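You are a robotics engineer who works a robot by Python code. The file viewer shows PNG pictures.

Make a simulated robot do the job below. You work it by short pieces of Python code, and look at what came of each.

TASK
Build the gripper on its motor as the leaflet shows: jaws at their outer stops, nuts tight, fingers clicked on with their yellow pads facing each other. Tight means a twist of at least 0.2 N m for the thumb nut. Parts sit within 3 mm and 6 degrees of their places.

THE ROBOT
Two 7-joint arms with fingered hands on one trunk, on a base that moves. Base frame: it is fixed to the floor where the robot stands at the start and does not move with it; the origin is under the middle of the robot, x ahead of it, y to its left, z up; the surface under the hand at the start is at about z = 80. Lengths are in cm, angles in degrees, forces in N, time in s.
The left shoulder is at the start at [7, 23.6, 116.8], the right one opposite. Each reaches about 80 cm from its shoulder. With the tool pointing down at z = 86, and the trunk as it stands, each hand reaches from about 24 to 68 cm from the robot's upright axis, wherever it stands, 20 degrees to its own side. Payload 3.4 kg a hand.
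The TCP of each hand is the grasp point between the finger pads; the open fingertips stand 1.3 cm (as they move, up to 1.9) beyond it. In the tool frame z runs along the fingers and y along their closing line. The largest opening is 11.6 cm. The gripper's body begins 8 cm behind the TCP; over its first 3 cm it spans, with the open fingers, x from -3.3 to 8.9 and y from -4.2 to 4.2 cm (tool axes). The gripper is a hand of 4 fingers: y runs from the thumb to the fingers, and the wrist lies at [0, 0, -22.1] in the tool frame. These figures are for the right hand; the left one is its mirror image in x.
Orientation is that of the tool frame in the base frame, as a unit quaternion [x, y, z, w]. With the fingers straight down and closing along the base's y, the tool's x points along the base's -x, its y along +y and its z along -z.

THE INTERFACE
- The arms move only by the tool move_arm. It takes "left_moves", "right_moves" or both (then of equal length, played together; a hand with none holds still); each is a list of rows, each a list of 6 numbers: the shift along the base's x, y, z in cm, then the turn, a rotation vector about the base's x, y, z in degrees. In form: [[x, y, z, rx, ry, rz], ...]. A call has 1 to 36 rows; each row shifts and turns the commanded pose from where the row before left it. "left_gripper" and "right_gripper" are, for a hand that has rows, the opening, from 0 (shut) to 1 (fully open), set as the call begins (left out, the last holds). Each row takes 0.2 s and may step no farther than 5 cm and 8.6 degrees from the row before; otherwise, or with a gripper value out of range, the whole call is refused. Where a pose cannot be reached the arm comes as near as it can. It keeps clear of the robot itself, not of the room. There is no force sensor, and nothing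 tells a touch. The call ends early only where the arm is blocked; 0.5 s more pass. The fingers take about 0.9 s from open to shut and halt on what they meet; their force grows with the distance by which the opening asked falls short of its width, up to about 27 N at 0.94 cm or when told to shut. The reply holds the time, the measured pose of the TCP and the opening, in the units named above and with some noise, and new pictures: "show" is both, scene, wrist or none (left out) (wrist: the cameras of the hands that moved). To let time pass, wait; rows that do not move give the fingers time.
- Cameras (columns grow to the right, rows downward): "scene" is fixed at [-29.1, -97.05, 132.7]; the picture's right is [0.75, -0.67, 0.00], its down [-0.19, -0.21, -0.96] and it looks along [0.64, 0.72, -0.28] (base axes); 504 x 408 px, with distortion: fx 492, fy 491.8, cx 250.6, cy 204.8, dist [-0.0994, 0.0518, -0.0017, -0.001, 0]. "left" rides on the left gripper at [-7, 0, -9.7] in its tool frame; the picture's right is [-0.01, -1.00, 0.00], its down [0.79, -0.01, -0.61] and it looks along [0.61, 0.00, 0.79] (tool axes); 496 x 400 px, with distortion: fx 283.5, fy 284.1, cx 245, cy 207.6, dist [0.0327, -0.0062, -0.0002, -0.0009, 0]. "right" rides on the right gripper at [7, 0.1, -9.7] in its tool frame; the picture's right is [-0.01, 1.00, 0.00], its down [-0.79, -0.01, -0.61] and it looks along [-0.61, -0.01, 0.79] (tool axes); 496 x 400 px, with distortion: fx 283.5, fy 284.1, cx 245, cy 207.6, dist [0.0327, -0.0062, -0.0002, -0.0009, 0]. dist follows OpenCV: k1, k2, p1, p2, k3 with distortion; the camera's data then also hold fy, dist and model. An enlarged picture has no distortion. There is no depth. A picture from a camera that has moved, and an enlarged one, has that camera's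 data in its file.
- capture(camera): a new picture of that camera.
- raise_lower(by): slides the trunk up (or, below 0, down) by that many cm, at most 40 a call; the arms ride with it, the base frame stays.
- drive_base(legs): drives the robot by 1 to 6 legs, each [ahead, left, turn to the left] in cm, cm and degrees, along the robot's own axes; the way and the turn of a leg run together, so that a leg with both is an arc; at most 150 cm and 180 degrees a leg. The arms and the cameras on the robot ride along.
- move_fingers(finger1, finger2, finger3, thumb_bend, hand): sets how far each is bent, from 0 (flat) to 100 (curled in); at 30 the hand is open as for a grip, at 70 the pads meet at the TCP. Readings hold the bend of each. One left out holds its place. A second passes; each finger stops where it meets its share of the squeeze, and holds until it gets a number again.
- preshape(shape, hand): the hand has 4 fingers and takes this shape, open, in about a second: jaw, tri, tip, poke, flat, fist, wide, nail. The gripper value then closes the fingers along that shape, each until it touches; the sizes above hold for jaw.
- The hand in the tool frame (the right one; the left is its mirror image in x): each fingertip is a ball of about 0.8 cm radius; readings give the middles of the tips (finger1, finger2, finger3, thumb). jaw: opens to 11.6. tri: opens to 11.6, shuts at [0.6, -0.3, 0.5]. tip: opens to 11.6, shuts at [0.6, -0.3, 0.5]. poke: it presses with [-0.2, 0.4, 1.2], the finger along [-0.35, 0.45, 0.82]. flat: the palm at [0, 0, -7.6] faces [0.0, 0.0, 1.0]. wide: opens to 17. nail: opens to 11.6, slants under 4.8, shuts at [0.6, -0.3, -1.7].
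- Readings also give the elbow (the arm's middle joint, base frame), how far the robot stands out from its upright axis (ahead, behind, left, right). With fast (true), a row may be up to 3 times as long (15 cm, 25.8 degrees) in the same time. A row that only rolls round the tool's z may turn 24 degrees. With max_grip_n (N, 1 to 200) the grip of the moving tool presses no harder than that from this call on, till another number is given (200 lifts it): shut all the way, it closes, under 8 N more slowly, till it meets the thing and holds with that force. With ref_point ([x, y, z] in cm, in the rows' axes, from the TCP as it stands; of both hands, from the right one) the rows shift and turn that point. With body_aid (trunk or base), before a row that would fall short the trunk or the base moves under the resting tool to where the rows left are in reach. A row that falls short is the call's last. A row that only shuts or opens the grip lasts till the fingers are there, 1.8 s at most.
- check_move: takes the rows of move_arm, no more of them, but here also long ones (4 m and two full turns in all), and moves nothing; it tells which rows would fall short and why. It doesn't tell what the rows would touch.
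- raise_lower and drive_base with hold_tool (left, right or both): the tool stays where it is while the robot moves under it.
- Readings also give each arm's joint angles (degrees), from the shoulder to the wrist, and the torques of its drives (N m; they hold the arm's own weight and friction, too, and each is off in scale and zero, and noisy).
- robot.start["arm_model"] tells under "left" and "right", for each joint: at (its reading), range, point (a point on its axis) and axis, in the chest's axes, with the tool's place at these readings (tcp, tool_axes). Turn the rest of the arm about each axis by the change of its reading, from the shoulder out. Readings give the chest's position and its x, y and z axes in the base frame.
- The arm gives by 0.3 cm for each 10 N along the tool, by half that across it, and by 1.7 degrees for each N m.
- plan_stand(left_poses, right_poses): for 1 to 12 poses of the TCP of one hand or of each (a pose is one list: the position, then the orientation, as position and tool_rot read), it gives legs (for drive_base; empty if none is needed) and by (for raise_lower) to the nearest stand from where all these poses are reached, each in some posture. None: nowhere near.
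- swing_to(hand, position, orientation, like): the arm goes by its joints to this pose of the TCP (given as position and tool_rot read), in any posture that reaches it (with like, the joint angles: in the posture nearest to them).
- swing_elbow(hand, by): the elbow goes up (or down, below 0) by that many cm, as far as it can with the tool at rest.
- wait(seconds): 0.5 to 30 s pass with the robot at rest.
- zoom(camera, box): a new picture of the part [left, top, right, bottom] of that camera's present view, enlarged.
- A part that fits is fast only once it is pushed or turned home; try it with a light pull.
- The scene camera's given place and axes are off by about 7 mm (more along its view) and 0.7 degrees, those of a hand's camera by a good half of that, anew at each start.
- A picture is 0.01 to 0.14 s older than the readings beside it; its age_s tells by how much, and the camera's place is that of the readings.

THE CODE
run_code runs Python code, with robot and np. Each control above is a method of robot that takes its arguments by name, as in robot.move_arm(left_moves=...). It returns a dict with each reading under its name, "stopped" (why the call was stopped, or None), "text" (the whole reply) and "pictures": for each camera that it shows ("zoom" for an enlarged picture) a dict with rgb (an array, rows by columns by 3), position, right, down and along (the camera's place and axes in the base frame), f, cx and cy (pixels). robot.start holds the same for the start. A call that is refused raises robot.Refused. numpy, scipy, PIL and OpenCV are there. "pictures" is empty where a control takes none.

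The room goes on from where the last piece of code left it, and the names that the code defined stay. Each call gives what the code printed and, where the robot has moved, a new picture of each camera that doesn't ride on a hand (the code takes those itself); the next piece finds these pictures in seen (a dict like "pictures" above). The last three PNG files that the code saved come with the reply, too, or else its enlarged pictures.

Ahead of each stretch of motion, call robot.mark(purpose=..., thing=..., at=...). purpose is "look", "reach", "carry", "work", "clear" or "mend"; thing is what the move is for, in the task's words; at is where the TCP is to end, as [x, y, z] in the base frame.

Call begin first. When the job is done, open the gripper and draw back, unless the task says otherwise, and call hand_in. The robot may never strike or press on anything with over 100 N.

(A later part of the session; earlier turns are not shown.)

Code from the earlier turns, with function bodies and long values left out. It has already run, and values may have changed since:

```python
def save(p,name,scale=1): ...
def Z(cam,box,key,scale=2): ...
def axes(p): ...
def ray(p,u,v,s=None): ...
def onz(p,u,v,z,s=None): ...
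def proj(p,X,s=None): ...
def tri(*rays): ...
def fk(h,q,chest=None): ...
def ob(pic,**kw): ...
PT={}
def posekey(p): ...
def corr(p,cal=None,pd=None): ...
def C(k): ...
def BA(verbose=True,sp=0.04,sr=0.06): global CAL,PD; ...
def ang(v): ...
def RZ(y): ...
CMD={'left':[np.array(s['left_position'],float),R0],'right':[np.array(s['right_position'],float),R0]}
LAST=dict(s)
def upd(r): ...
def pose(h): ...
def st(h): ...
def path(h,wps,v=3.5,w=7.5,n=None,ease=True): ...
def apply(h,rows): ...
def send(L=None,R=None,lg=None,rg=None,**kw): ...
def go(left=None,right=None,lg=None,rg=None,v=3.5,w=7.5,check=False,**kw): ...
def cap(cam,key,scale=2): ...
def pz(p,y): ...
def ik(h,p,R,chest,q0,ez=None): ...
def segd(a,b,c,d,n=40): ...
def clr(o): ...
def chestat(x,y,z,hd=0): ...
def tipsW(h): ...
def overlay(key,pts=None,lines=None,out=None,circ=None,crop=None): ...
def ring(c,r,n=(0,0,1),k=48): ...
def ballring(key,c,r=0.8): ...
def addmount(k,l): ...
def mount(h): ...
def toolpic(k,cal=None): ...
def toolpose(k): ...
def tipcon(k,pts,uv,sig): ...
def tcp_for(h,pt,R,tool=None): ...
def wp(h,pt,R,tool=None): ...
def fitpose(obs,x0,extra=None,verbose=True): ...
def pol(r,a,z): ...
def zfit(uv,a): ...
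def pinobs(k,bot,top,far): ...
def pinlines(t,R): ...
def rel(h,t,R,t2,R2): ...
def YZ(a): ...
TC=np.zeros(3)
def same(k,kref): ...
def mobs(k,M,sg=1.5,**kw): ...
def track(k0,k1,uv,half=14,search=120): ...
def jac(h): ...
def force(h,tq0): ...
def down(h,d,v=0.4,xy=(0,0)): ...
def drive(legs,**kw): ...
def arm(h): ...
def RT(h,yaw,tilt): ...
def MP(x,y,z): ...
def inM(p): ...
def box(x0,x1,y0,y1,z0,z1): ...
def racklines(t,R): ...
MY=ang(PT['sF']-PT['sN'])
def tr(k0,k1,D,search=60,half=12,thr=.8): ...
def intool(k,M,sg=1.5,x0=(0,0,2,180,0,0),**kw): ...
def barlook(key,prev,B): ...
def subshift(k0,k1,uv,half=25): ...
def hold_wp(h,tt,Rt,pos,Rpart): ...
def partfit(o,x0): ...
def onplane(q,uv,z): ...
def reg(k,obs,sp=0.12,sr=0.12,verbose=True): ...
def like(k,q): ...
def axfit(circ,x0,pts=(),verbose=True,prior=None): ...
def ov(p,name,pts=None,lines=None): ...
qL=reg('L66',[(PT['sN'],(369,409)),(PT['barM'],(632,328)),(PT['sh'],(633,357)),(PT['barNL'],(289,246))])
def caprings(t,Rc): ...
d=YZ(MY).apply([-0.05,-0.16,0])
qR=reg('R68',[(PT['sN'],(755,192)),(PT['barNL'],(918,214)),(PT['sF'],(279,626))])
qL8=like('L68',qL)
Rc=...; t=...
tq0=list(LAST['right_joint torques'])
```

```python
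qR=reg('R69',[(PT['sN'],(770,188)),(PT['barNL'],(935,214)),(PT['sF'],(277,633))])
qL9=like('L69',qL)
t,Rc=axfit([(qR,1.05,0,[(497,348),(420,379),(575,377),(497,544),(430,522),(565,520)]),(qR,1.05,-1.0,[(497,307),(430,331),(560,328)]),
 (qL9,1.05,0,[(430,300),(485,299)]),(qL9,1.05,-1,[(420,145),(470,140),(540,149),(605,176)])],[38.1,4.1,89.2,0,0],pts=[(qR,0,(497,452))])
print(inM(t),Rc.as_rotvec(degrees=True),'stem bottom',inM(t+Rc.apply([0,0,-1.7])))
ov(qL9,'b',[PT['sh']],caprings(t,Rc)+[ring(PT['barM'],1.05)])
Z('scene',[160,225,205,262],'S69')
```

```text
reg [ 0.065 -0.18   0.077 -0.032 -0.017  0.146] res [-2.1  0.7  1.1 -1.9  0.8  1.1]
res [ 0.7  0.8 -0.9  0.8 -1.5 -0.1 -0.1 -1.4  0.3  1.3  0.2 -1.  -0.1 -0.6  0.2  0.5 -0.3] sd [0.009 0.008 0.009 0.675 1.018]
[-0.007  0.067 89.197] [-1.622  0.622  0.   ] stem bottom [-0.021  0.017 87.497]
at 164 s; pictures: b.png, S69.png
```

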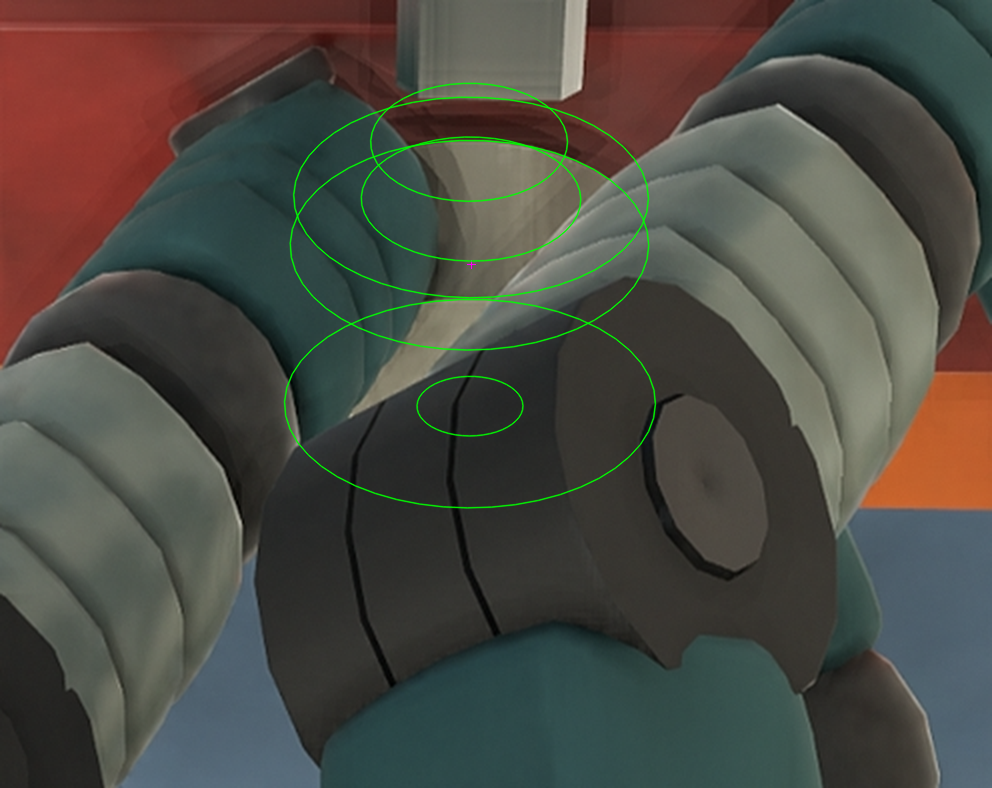

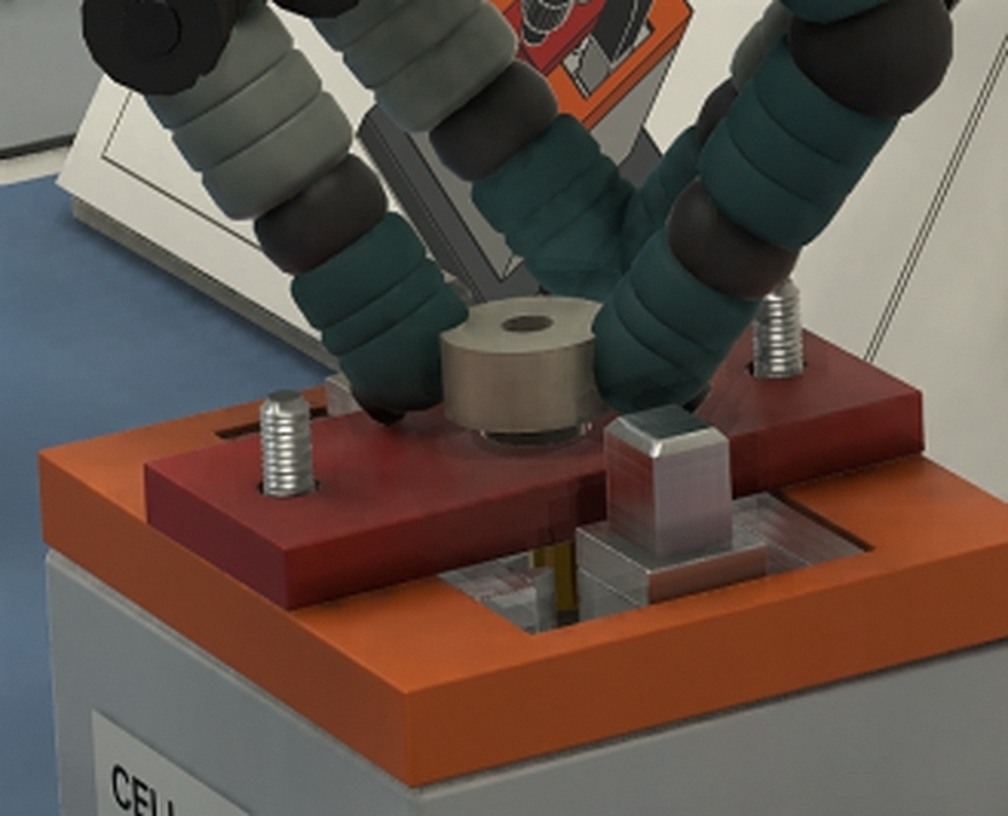

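```python
robot.mark(purpose='clear',thing='white cap',at=[39.7,5.25,91.0])
send(R=[[0,0,0.3,0,0,0],[0,0,0.25,0,0,0],[0,0,0.4,0,0,0],[0,0,0.7,0,0,0],[0,0,0.55,0,0,0]],rg=0.3)
st('right')
Z('scene',[160,225,205,262],'S70');Z('right',[130,40,380,240],'R70'); Z('left',[225,300,270,355],'L70')
```

```text
NOTE ["right joints allow a turn about the tool's z of: [240.0, -150.0]"]
right t 165.8 pos [39.67  5.05 91.1 ] rpy [-0.216  0.076 38.791] cmd [39.657  5.243 91.001] w 3.37 
  q [50.5, 21.7, -89.6, 119.2, 50.7, -95.2, -37.3] tq [9.02, -1.16, 3.95, 3.95, 0.07, -0.14, -0.1] elbow [37.94, -25.52, 112.55] 
  tips [[1.86, 2.53, 0.49], [-1.86, 2.51, 0.49], [-1.99, -2.5, 0.5], [1.87, -2.5, 0.52]] bend [58.0, 58.0, 58.0, 58.0]
at 166 s; pictures: scene, S70.png, R70.png, L70.png
```

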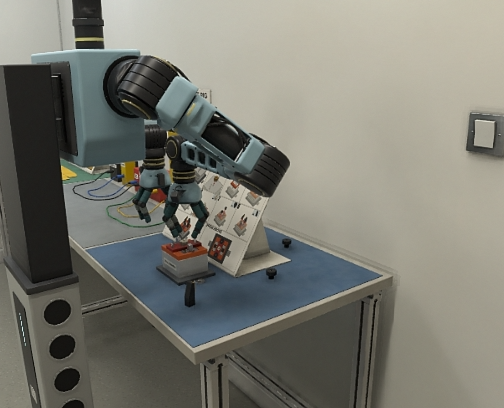

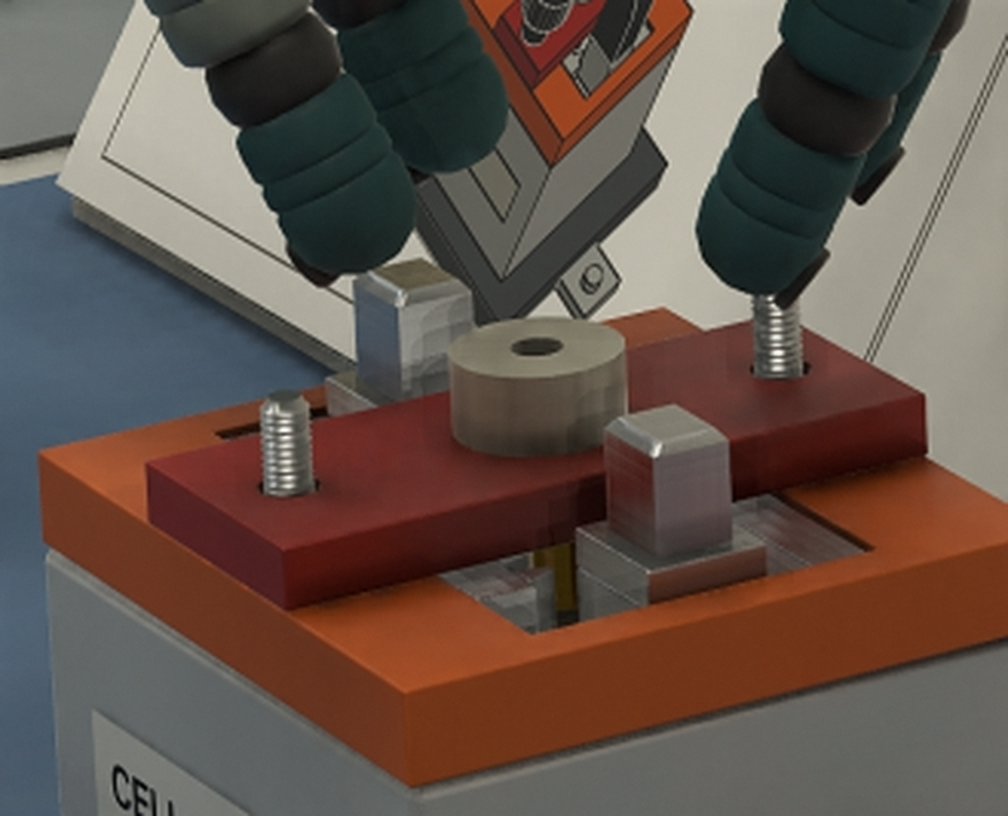

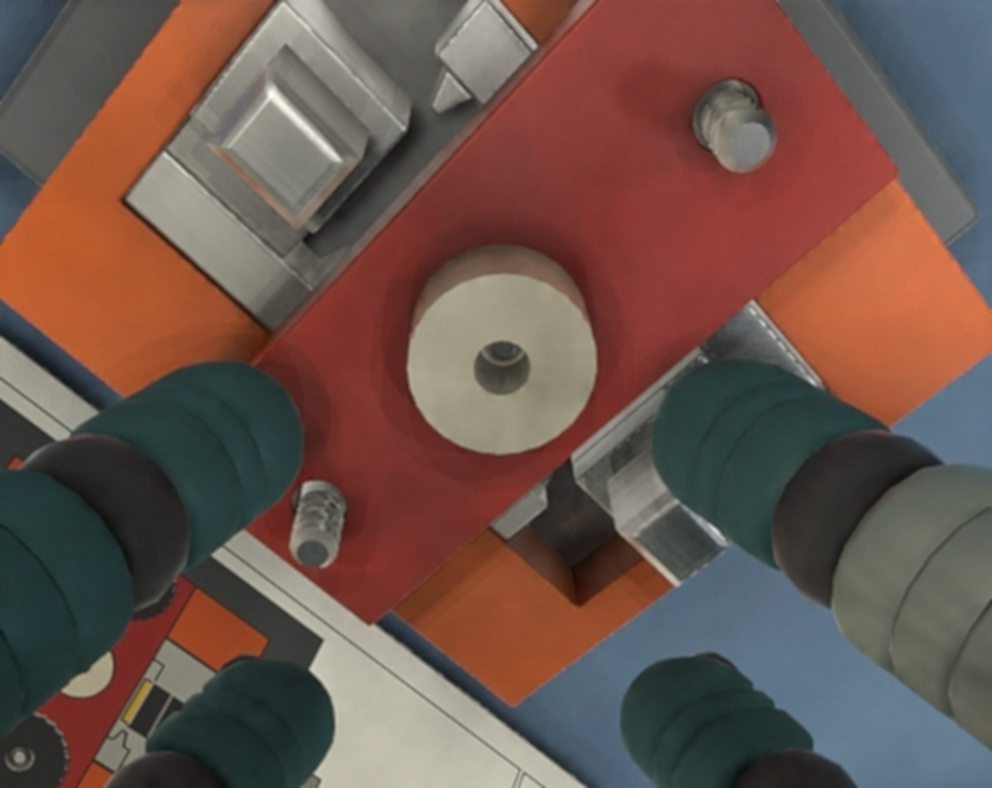

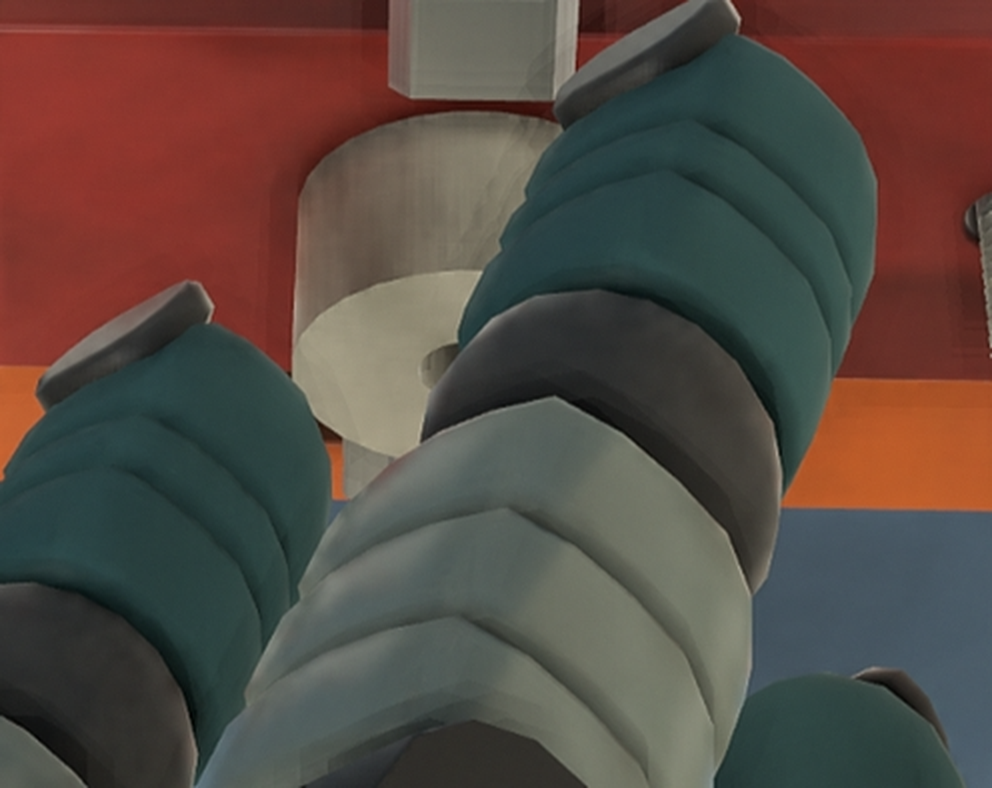

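```python
qR=reg('R70',[(PT['sN'],(748,143)),(PT['barNL'],(897,176)),(PT['sF'],(313,553))])
qL9=like('L70',qL)
t,Rc=axfit([(qR,1.05,0,[(502,273),(408,360),(597,360),(502,454),(435,428),(568,428)]),(qR,1.05,-1.0,[(502,244),(440,268),(562,265)]),
 (qL9,1.05,0,[(450,270),(370,286),(310,325),(330,428),(390,458)]),(qL9,1.05,-1,[(470,111),(400,120),(330,154),(540,118)])],[38.1,4.1,89.2,0,0],pts=[(qR,0,(501,367))])
print(inM(t),Rc.as_rotvec(degrees=True),'stem bottom',inM(t+Rc.apply([0,0,-1.7])))
Z('scene',[165,150,285,285],'S71')
Z('scene',[255,228,305,288],'S72')
Z('right',[0,200,250,400],'R71')
```

```text
reg [ 0.053 -0.107  0.016 -0.037  0.025  0.051] res [-1.1  3.8  1.2 -4.6 -0.1 -0.1]
res [ 1.  -0.2  1.1  0.7 -0.2  1.5  0.2 -0.2  2.2  0.5  0.7 -0.9 -1.8  0.8 -0.3 -0.3 -1.5  0.1  0.6  1.2] sd [0.008 0.009 0.008 0.464 0.698]
[ 0.017 -0.039 88.93 ] [-0.133  0.073  0.   ] stem bottom [ 0.015 -0.043 87.23 ]
at 166 s; pictures: S71.png, S72.png, R71.png
```

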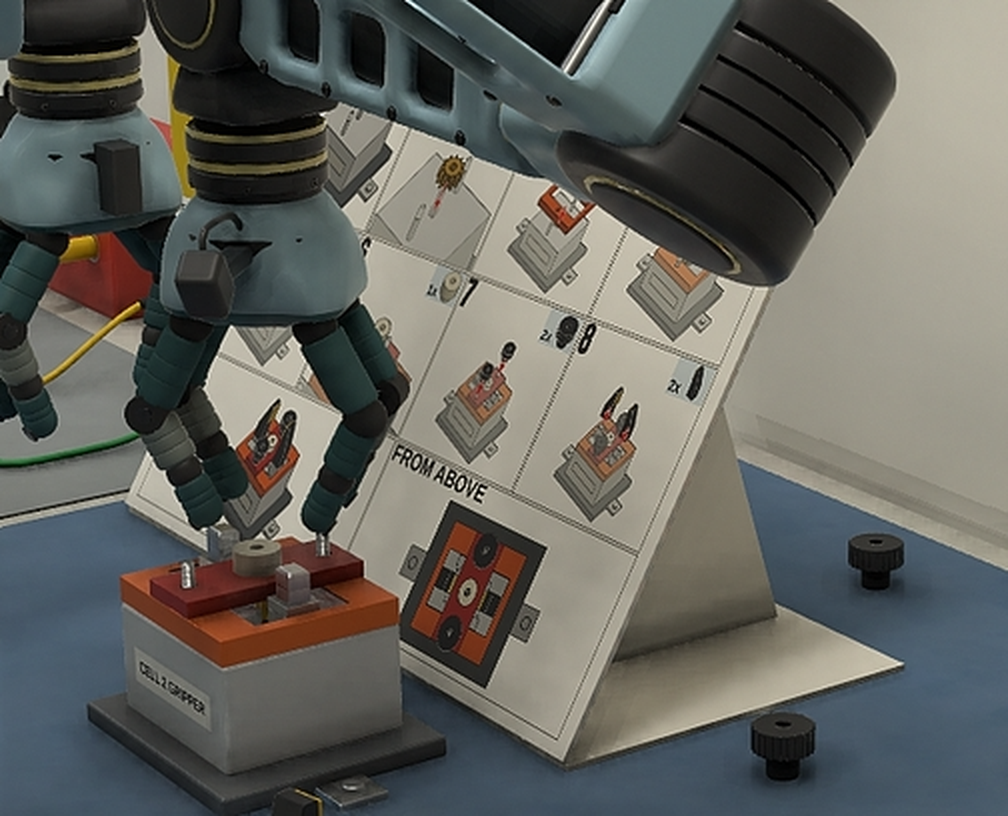

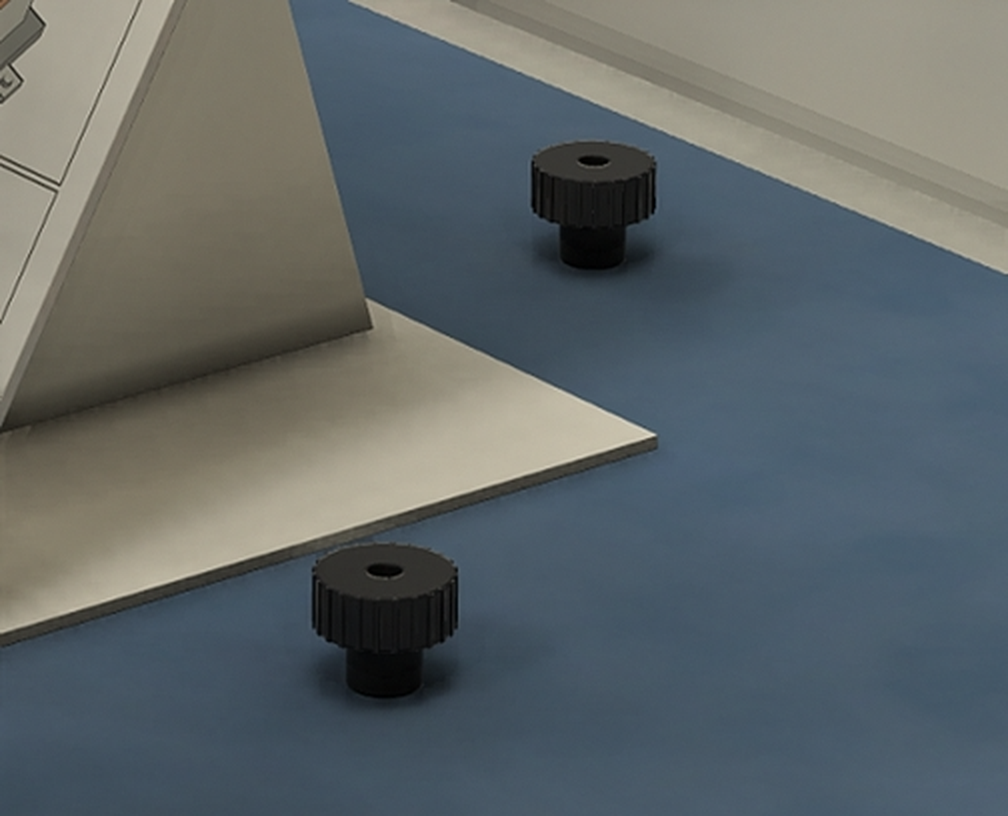

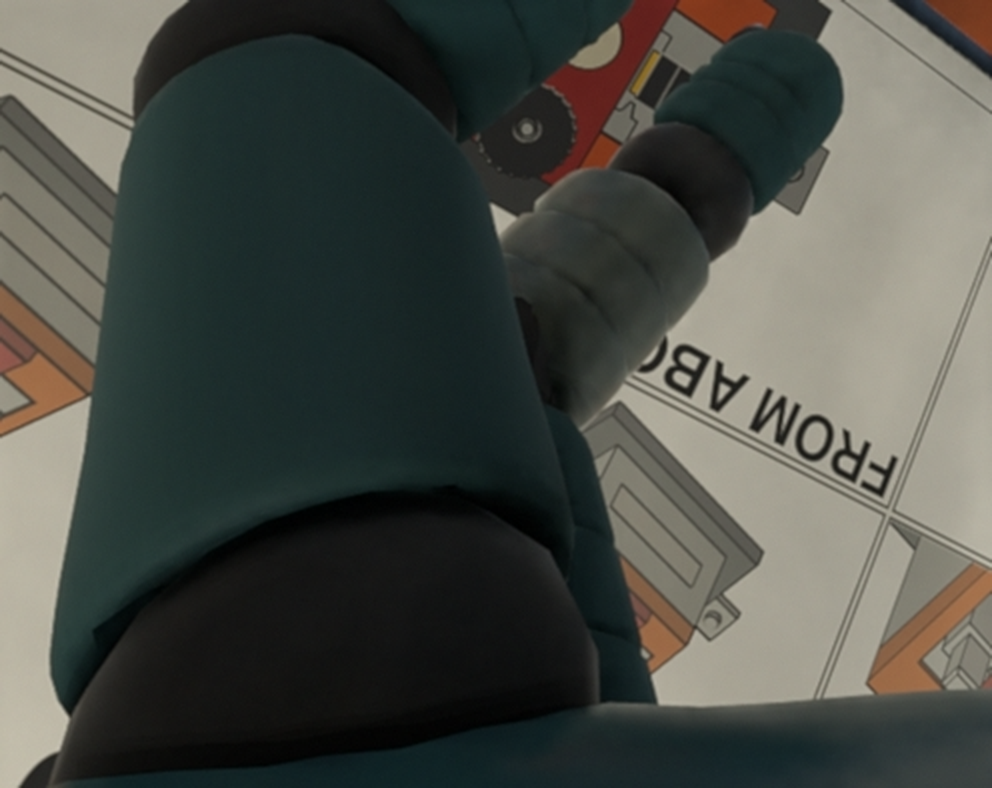

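```python
print(PT['nut1'],PT['nut2'])
n1=PT['nut1']
w=[(CMD['right'][0]+[0.1,-0.8,1.8],RZ(42)),(np.array([44,-10,92.5]),RZ(68)),(np.array([50.5,-14.4,89]),RZ(84)),wp('right',(n1[0],n1[1],85.0),RZ(84),TC)]
tt_=go(right=w,check=True)
if 'every row' in tt_:
    robot.mark(purpose='reach',thing='thumb nut',at=[n1[0],n1[1],82.4])
    go(right=w,rg=0.28,max_grip_n=200)
    st('right'); Z('right',[160,120,340,290],'R72'); addmount('R72',LAST); Z('scene',[250,235,295,290],'S73')
```

```text
[ 52.277 -14.169  82.232] [71.499 -1.146 82.229]
11 rows: every row is in reach
right fingertips at the last pose, as now bent (base frame): [[49.6, -15.7, 84.6], [50.0, -11.9, 84.6], [54.9, -12.4, 84.6], [54.5, -16.2, 84.6]]
NOTE ["right joints allow a turn about the tool's z of: [350.0, -60.0]"]
right t 168.6 pos [ 52.24 -14.03  85.09] rpy [ 0.  0. 84.] cmd [ 52.198 -13.864  85.021] w 3.2 
  q [57.9, 47.9, -91.4, 102.9, 62.0, -71.0, -117.8] tq [10.77, 2.71, 4.74, 3.01, -0.12, 0.02, -0.11] elbow [34.02, -35.84, 118.62] 
  tips [[1.86, 2.53, 0.49], [-1.86, 2.51, 0.49], [-1.87, -2.48, 0.54], [1.9, -2.39, 0.51]] bend [59.0, 59.0, 59.0, 59.0]
at 169 s; pictures: scene, R72.png, S73.png
```

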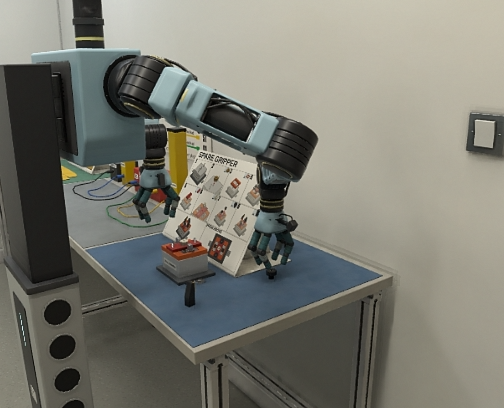

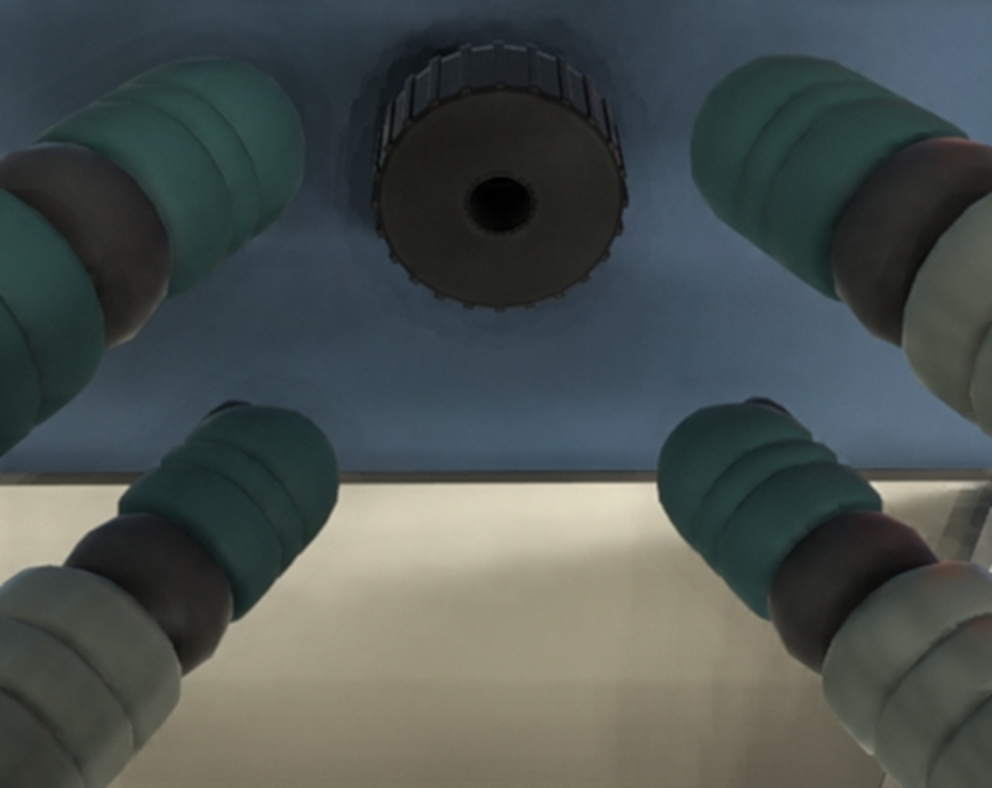

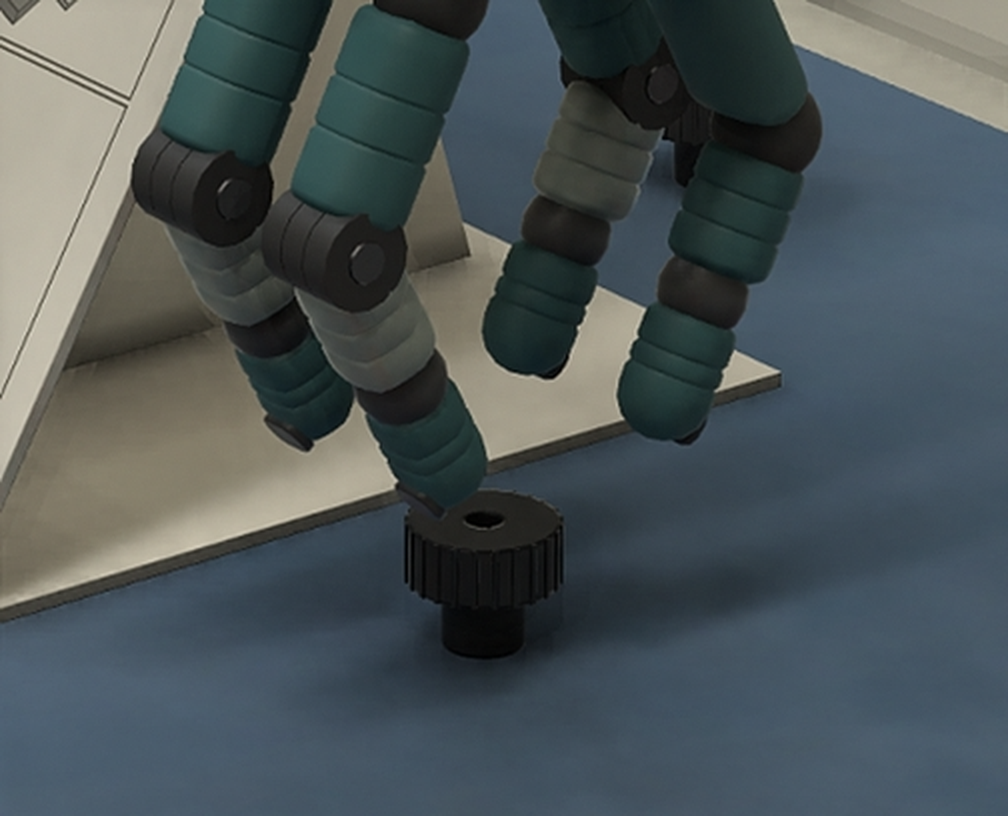

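```python
q=toolpic('R72')
for z in (2.75,2.85,2.95,3.05):
    print(z,onz(q,501,203,z),'dia',np.linalg.norm(onz(q,379,199,z)-onz(q,622,199,z)),np.linalg.norm(onz(q,500,90,z)-onz(q,500,306,z)))
def balls(q,tips): return [ring(np.array(t_,float),0.8,np.array(t_,float)-q['position']) for t_ in tips]
y=2.42
ov(q,'a',None,balls(q,[[1.9,y,.5],[-1.9,y,.5],[-1.9,-y,.5],[1.9,-y,.5]])+[ring([0,0,2.9],1.3),ring([0,0,4.0],1.3)])
print(onz(C('R72'),501,203,82.25), pose('right')[0], toolpose('R72')[0])
```

```text
2.75 [0.141 0.059 2.75 ] dia 2.5864203910015386 2.584539053190579
2.85 [0.087 0.061 2.85 ] dia 2.607048448493935 2.6051521060284095
2.95 [0.032 0.063 2.95 ] dia 2.627676505986331 2.625765158866242
3.05 [-0.022  0.064  3.05 ] dia 2.6483045634787277 2.646378211704073
[ 52.287 -14.2    82.25 ] [ 52.24 -14.03  85.09] [ 52.352 -14.157  85.164]
at 169 s; pictures: a.png
```

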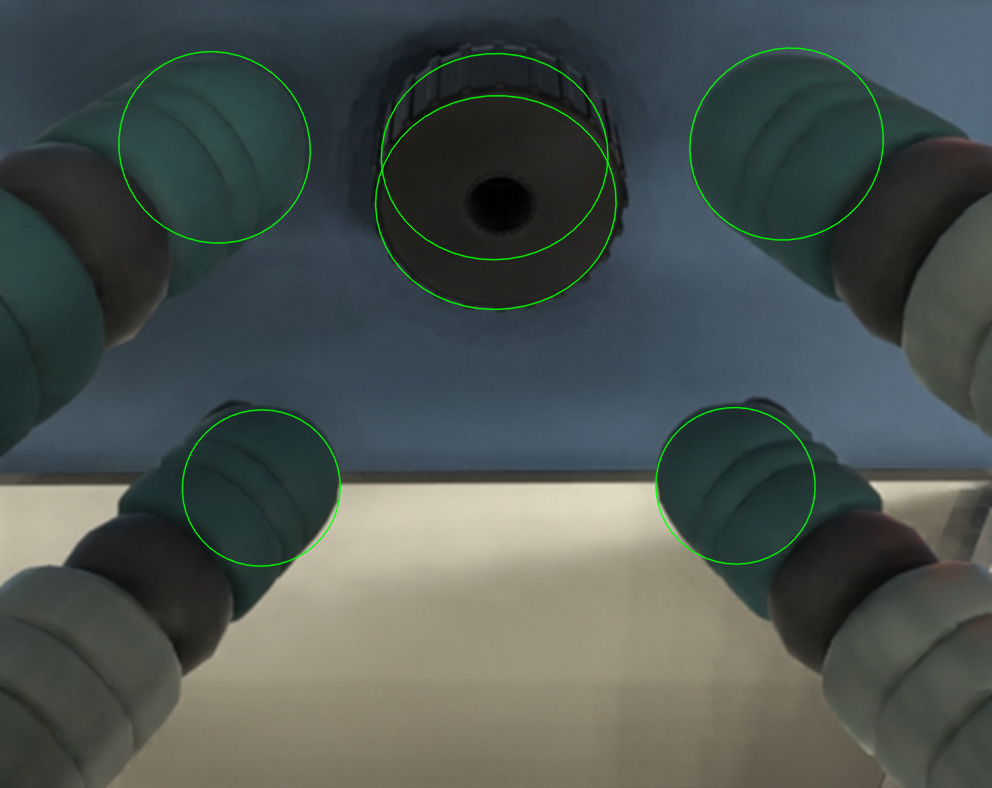

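```python
send(R=[[-0.05,-0.06,-0.7,0,0,0],[0,0,-1.0,0,0,0],[0,0,-0.75,0,0,0],[0,0,-0.35,0,0,0]],rg=0.2)
st('right'); Z('right',[160,150,340,320],'R73'); addmount('R73',LAST); Z('scene',[250,245,295,295],'S74')
```

```text
NOTE ["right joints allow a turn about the tool's z of: [350.0, -60.0]"]
right t 170.2 pos [ 52.19 -14.19  82.27] rpy [-0.085  0.077 83.838] cmd [ 52.148 -13.924  82.221] w 2.27 
  q [55.3, 45.9, -92.5, 98.6, 60.0, -67.6, -118.5] tq [10.38, 2.65, 4.51, 2.15, -0.04, 0.07, -0.17] elbow [33.81, -35.39, 117.45] 
  tips [[1.96, 2.01, 0.47], [-1.87, 1.89, 0.52], [-1.9, -2.0, 0.46], [1.92, -1.93, 0.51]] bend [62.0, 62.0, 62.0, 62.0]
at 170 s; pictures: scene, R73.png, S74.png
```

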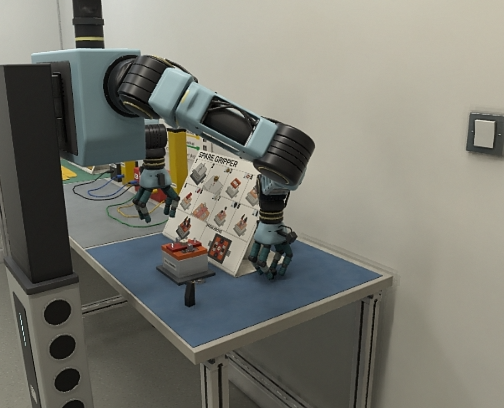

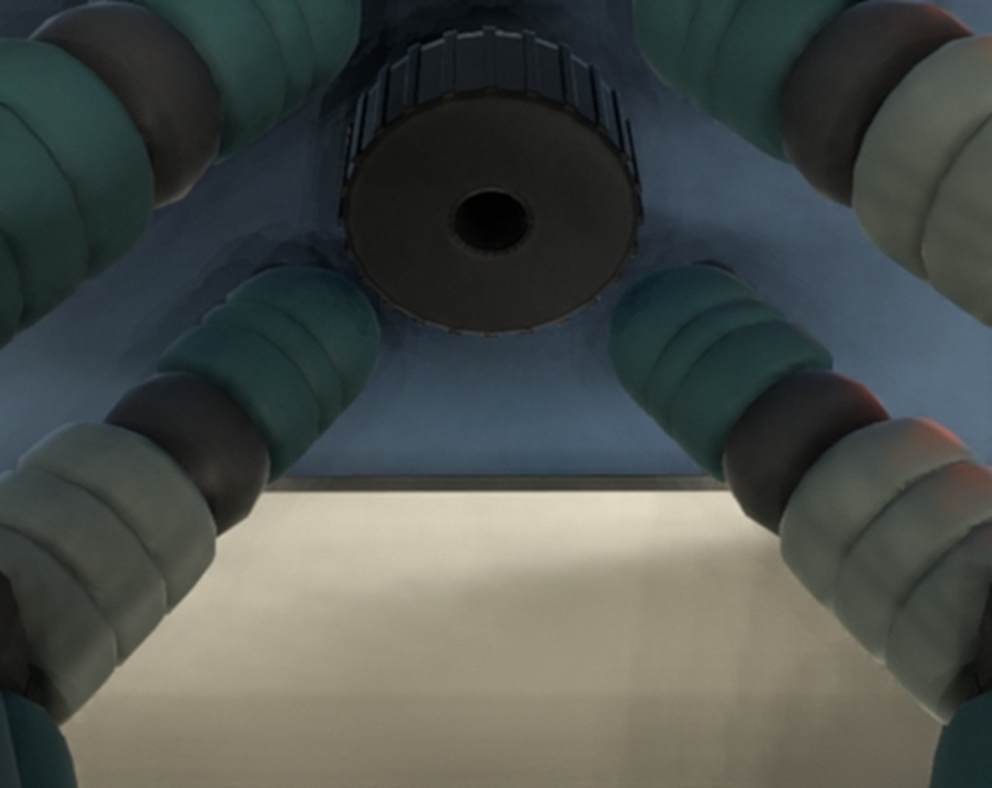

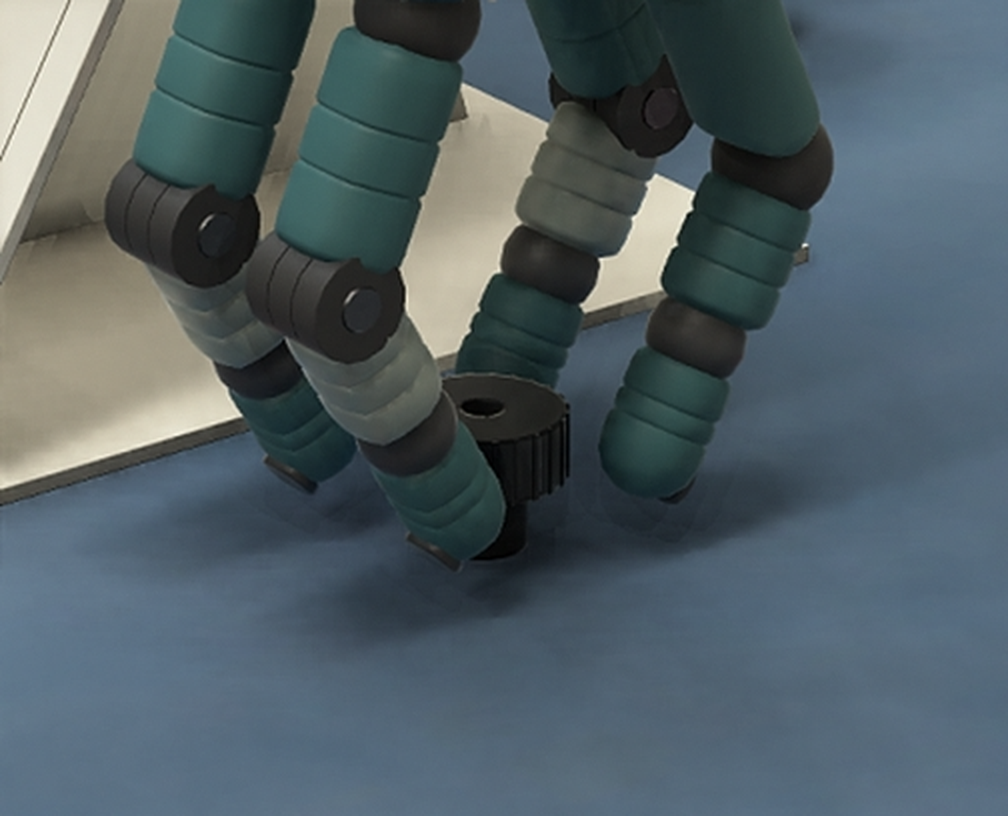

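```python
q=toolpic('R73')
for z in (-0.05,0.03,0.1,0.2):
    print(z,onz(q,491,220,z),'dia',np.linalg.norm(onz(q,347,213,z)-onz(q,637,213,z)),np.linalg.norm(onz(q,491,96,z)-onz(q,491,331,z)))
c=onz(q,491,220,0.05)
if np.linalg.norm(c[:2])<0.1:
    send(R=[[0,0,0,0,0,0]],rg=0,max_grip_n=200)
    st('right'); Z('right',[160,120,340,290],'R74'); Z('scene',[250,245,295,295],'S75')
```

```text
-0.05 [ 0.091 -0.076 -0.05 ] dia 2.5986729103373225 2.575408149340026
0.03 [ 0.035 -0.075  0.03 ] dia 2.6200299722831937 2.5965740110237165
0.1 [-0.014 -0.074  0.1  ] dia 2.638717401485831 2.615094139996949
0.2 [-0.085 -0.073  0.2  ] dia 2.665413728918169 2.6415514671015616
NOTE ["right joints allow a turn about the tool's z of: [350.0, -60.0]"]
right t 172.2 pos [ 52.2  -14.21  82.26] rpy [-0.085  0.077 83.838] cmd [ 52.148 -13.924  82.221] w 0.0 
  q [55.3, 45.9, -92.5, 98.6, 60.0, -67.6, -118.5] tq [11.07, 2.48, 4.35, 2.73, -0.05, -0.02, -0.15] elbow [33.81, -35.39, 117.45] 
  tips [[1.91, 0.33, 0.35], [-1.96, 0.23, 0.31], [-1.87, -0.26, 0.44], [1.94, -0.19, 0.3]] bend [72.0, 73.0, 72.0, 70.0]
at 172 s; pictures: scene, R74.png, S75.png
```

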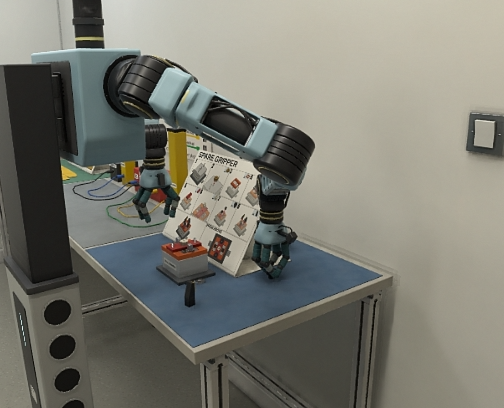

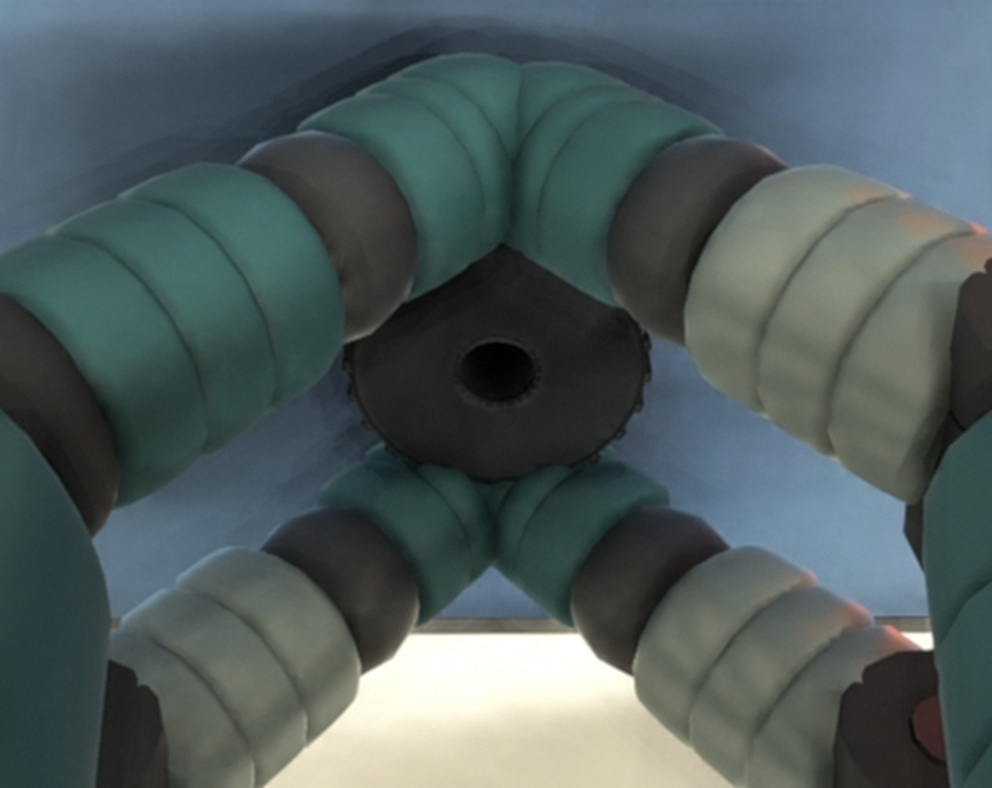

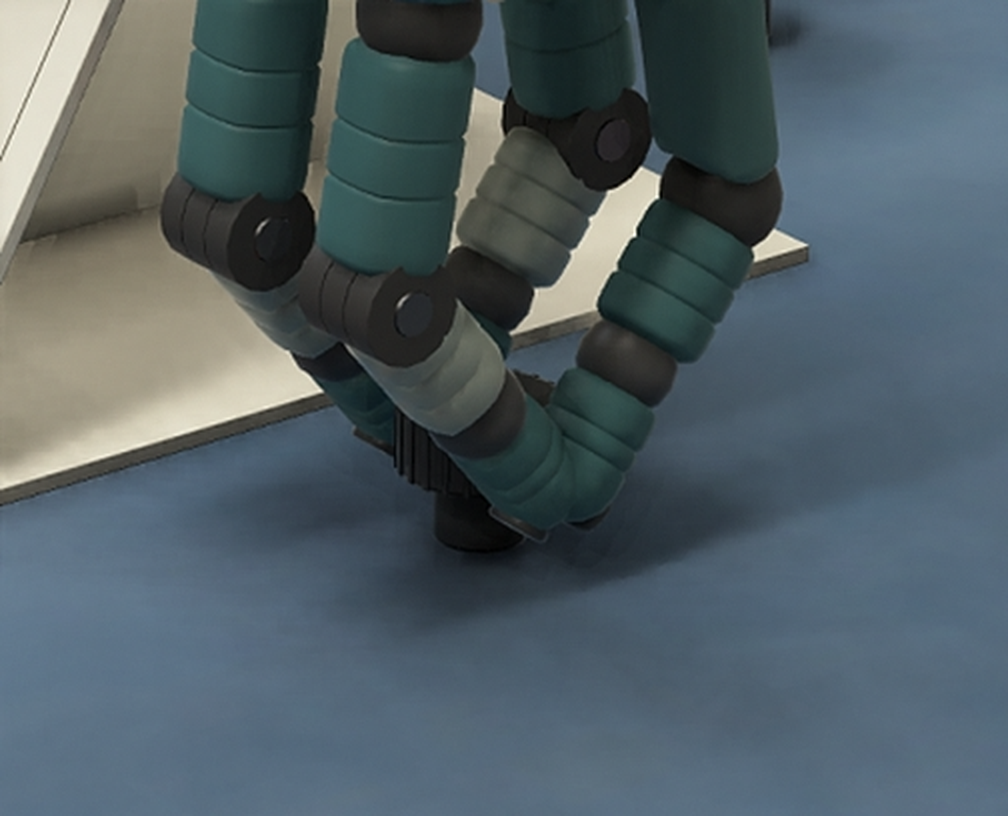

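```python
robot.mark(purpose='carry',thing='thumb nut',at=list(MP(3.3,0,91.4)))
send(R=[[0,0,0.5,0,0,0],[0,0,0.8,0,0,0],[-0.1,0,1.0,0,0,0],[-0.3,-0.1,1.0,0,0,0]])
st('right'); Z('right',[160,120,340,290],'R75'); Z('scene',[250,235,295,285],'S76')
```

```text
NOTE ["right joints allow a turn about the tool's z of: [350.0, -60.0]"]
right t 173.6 pos [ 51.85 -14.18  85.63] rpy [-0.085  0.077 83.838] cmd [ 51.748 -14.024  85.521] w 0.0 
  q [57.6, 49.2, -90.9, 105.0, 61.6, -71.6, -117.1] tq [10.19, 2.54, 4.19, 2.91, -0.06, -0.1, -0.06] elbow [33.74, -36.52, 118.61] 
  tips [[1.91, 0.33, 0.35], [-1.96, 0.23, 0.31], [-1.87, -0.26, 0.44], [1.94, -0.19, 0.3]] bend [72.0, 73.0, 72.0, 70.0]
at 174 s; pictures: scene, R75.png, S76.png
```

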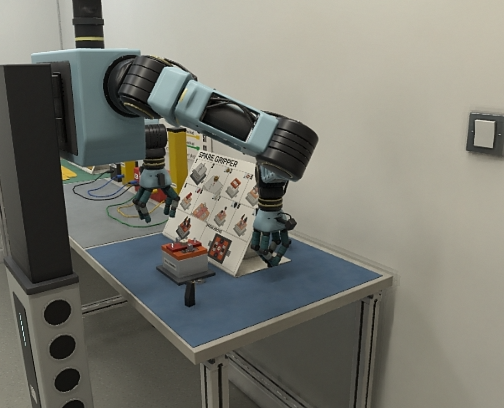

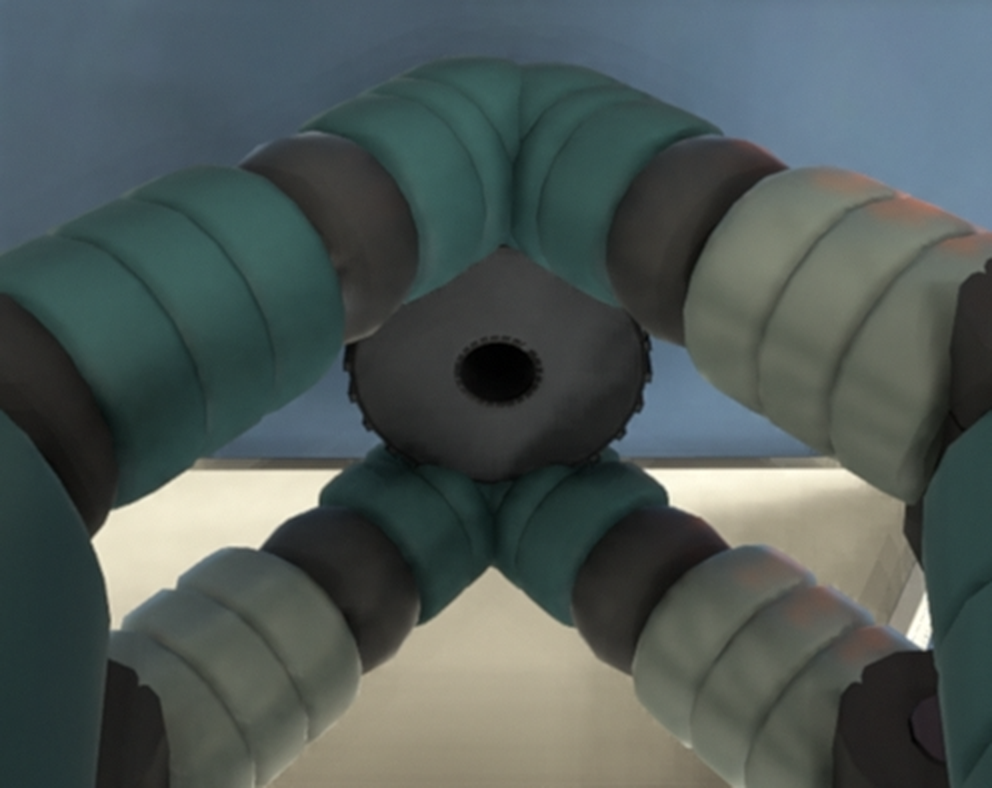

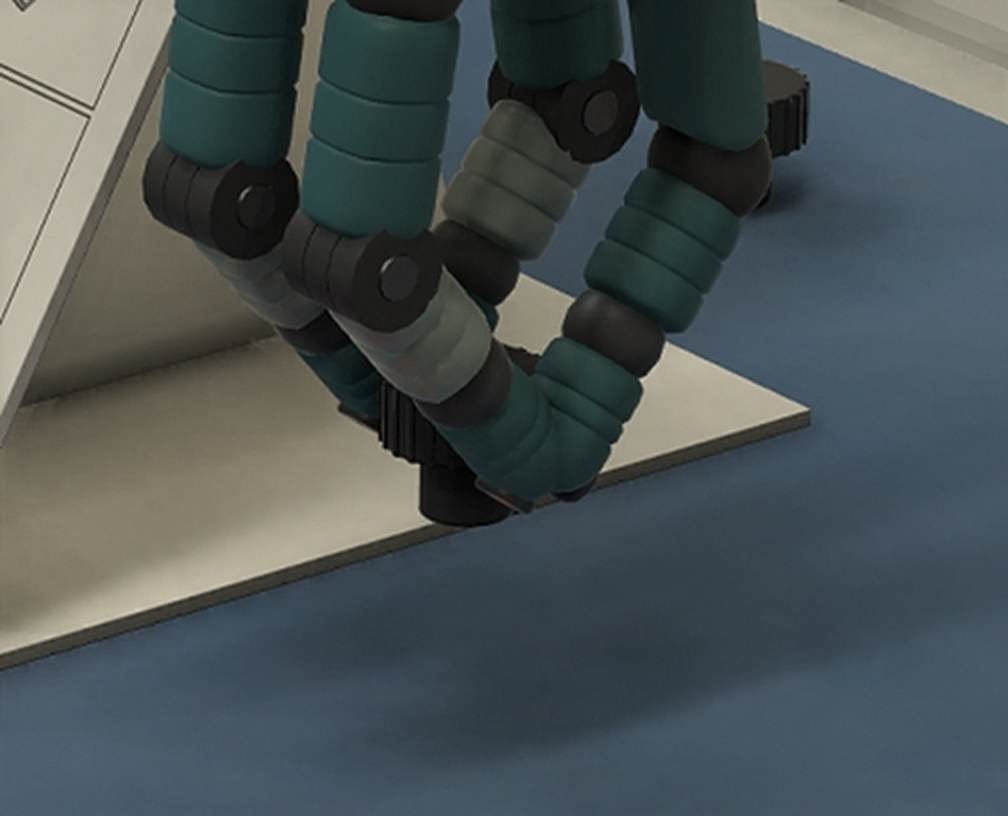

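```python
sF=PT['sF']; sN=PT['sN']
w=[(np.array([49.8,-14.0,89.5]),RZ(96)),(np.array([44.5,-8,93.3]),RZ(124)),(np.array([41.8,1.0,93.6]),RZ(152)),wp('right',(sF[0],sF[1],92.0),RZ(160),TC)]
tt_=go(right=w,check=True,v=3.0)
if 'every row' in tt_:
    go(right=w,v=3.0)
    st('right'); Z('right',[110,60,390,290],'R76'); addmount('R76',LAST); Z('left',[170,280,320,399],'L76'); Z('scene',[165,218,210,256],'S77')
```

```text
12 rows: every row is in reach
right fingertips at the last pose, as now bent (base frame): [[43.0, 2.8, 91.8], [39.4, 4.2, 91.8], [39.7, 4.8, 91.7], [43.2, 3.4, 91.8]]
NOTE ["right joints allow a turn about the tool's z of: [360.0, -20.0]"]
right t 177.0 pos [41.38  3.94 92.3 ] rpy [ -0.338  -0.06  159.852] cmd [41.254  4.014 92.021] w 0.0 
  q [65.9, 23.6, -99.1, 119.7, 61.2, -85.2, -154.7] tq [9.85, 0.1, 4.14, 2.8, -0.15, 0.04, -0.17] elbow [41.18, -26.52, 118.5] 
  tips [[1.91, 0.33, 0.35], [-1.96, 0.23, 0.31], [-1.87, -0.26, 0.44], [1.94, -0.19, 0.3]] bend [72.0, 73.0, 72.0, 70.0]
at 177 s; pictures: scene, R76.png, L76.png, S77.png
```

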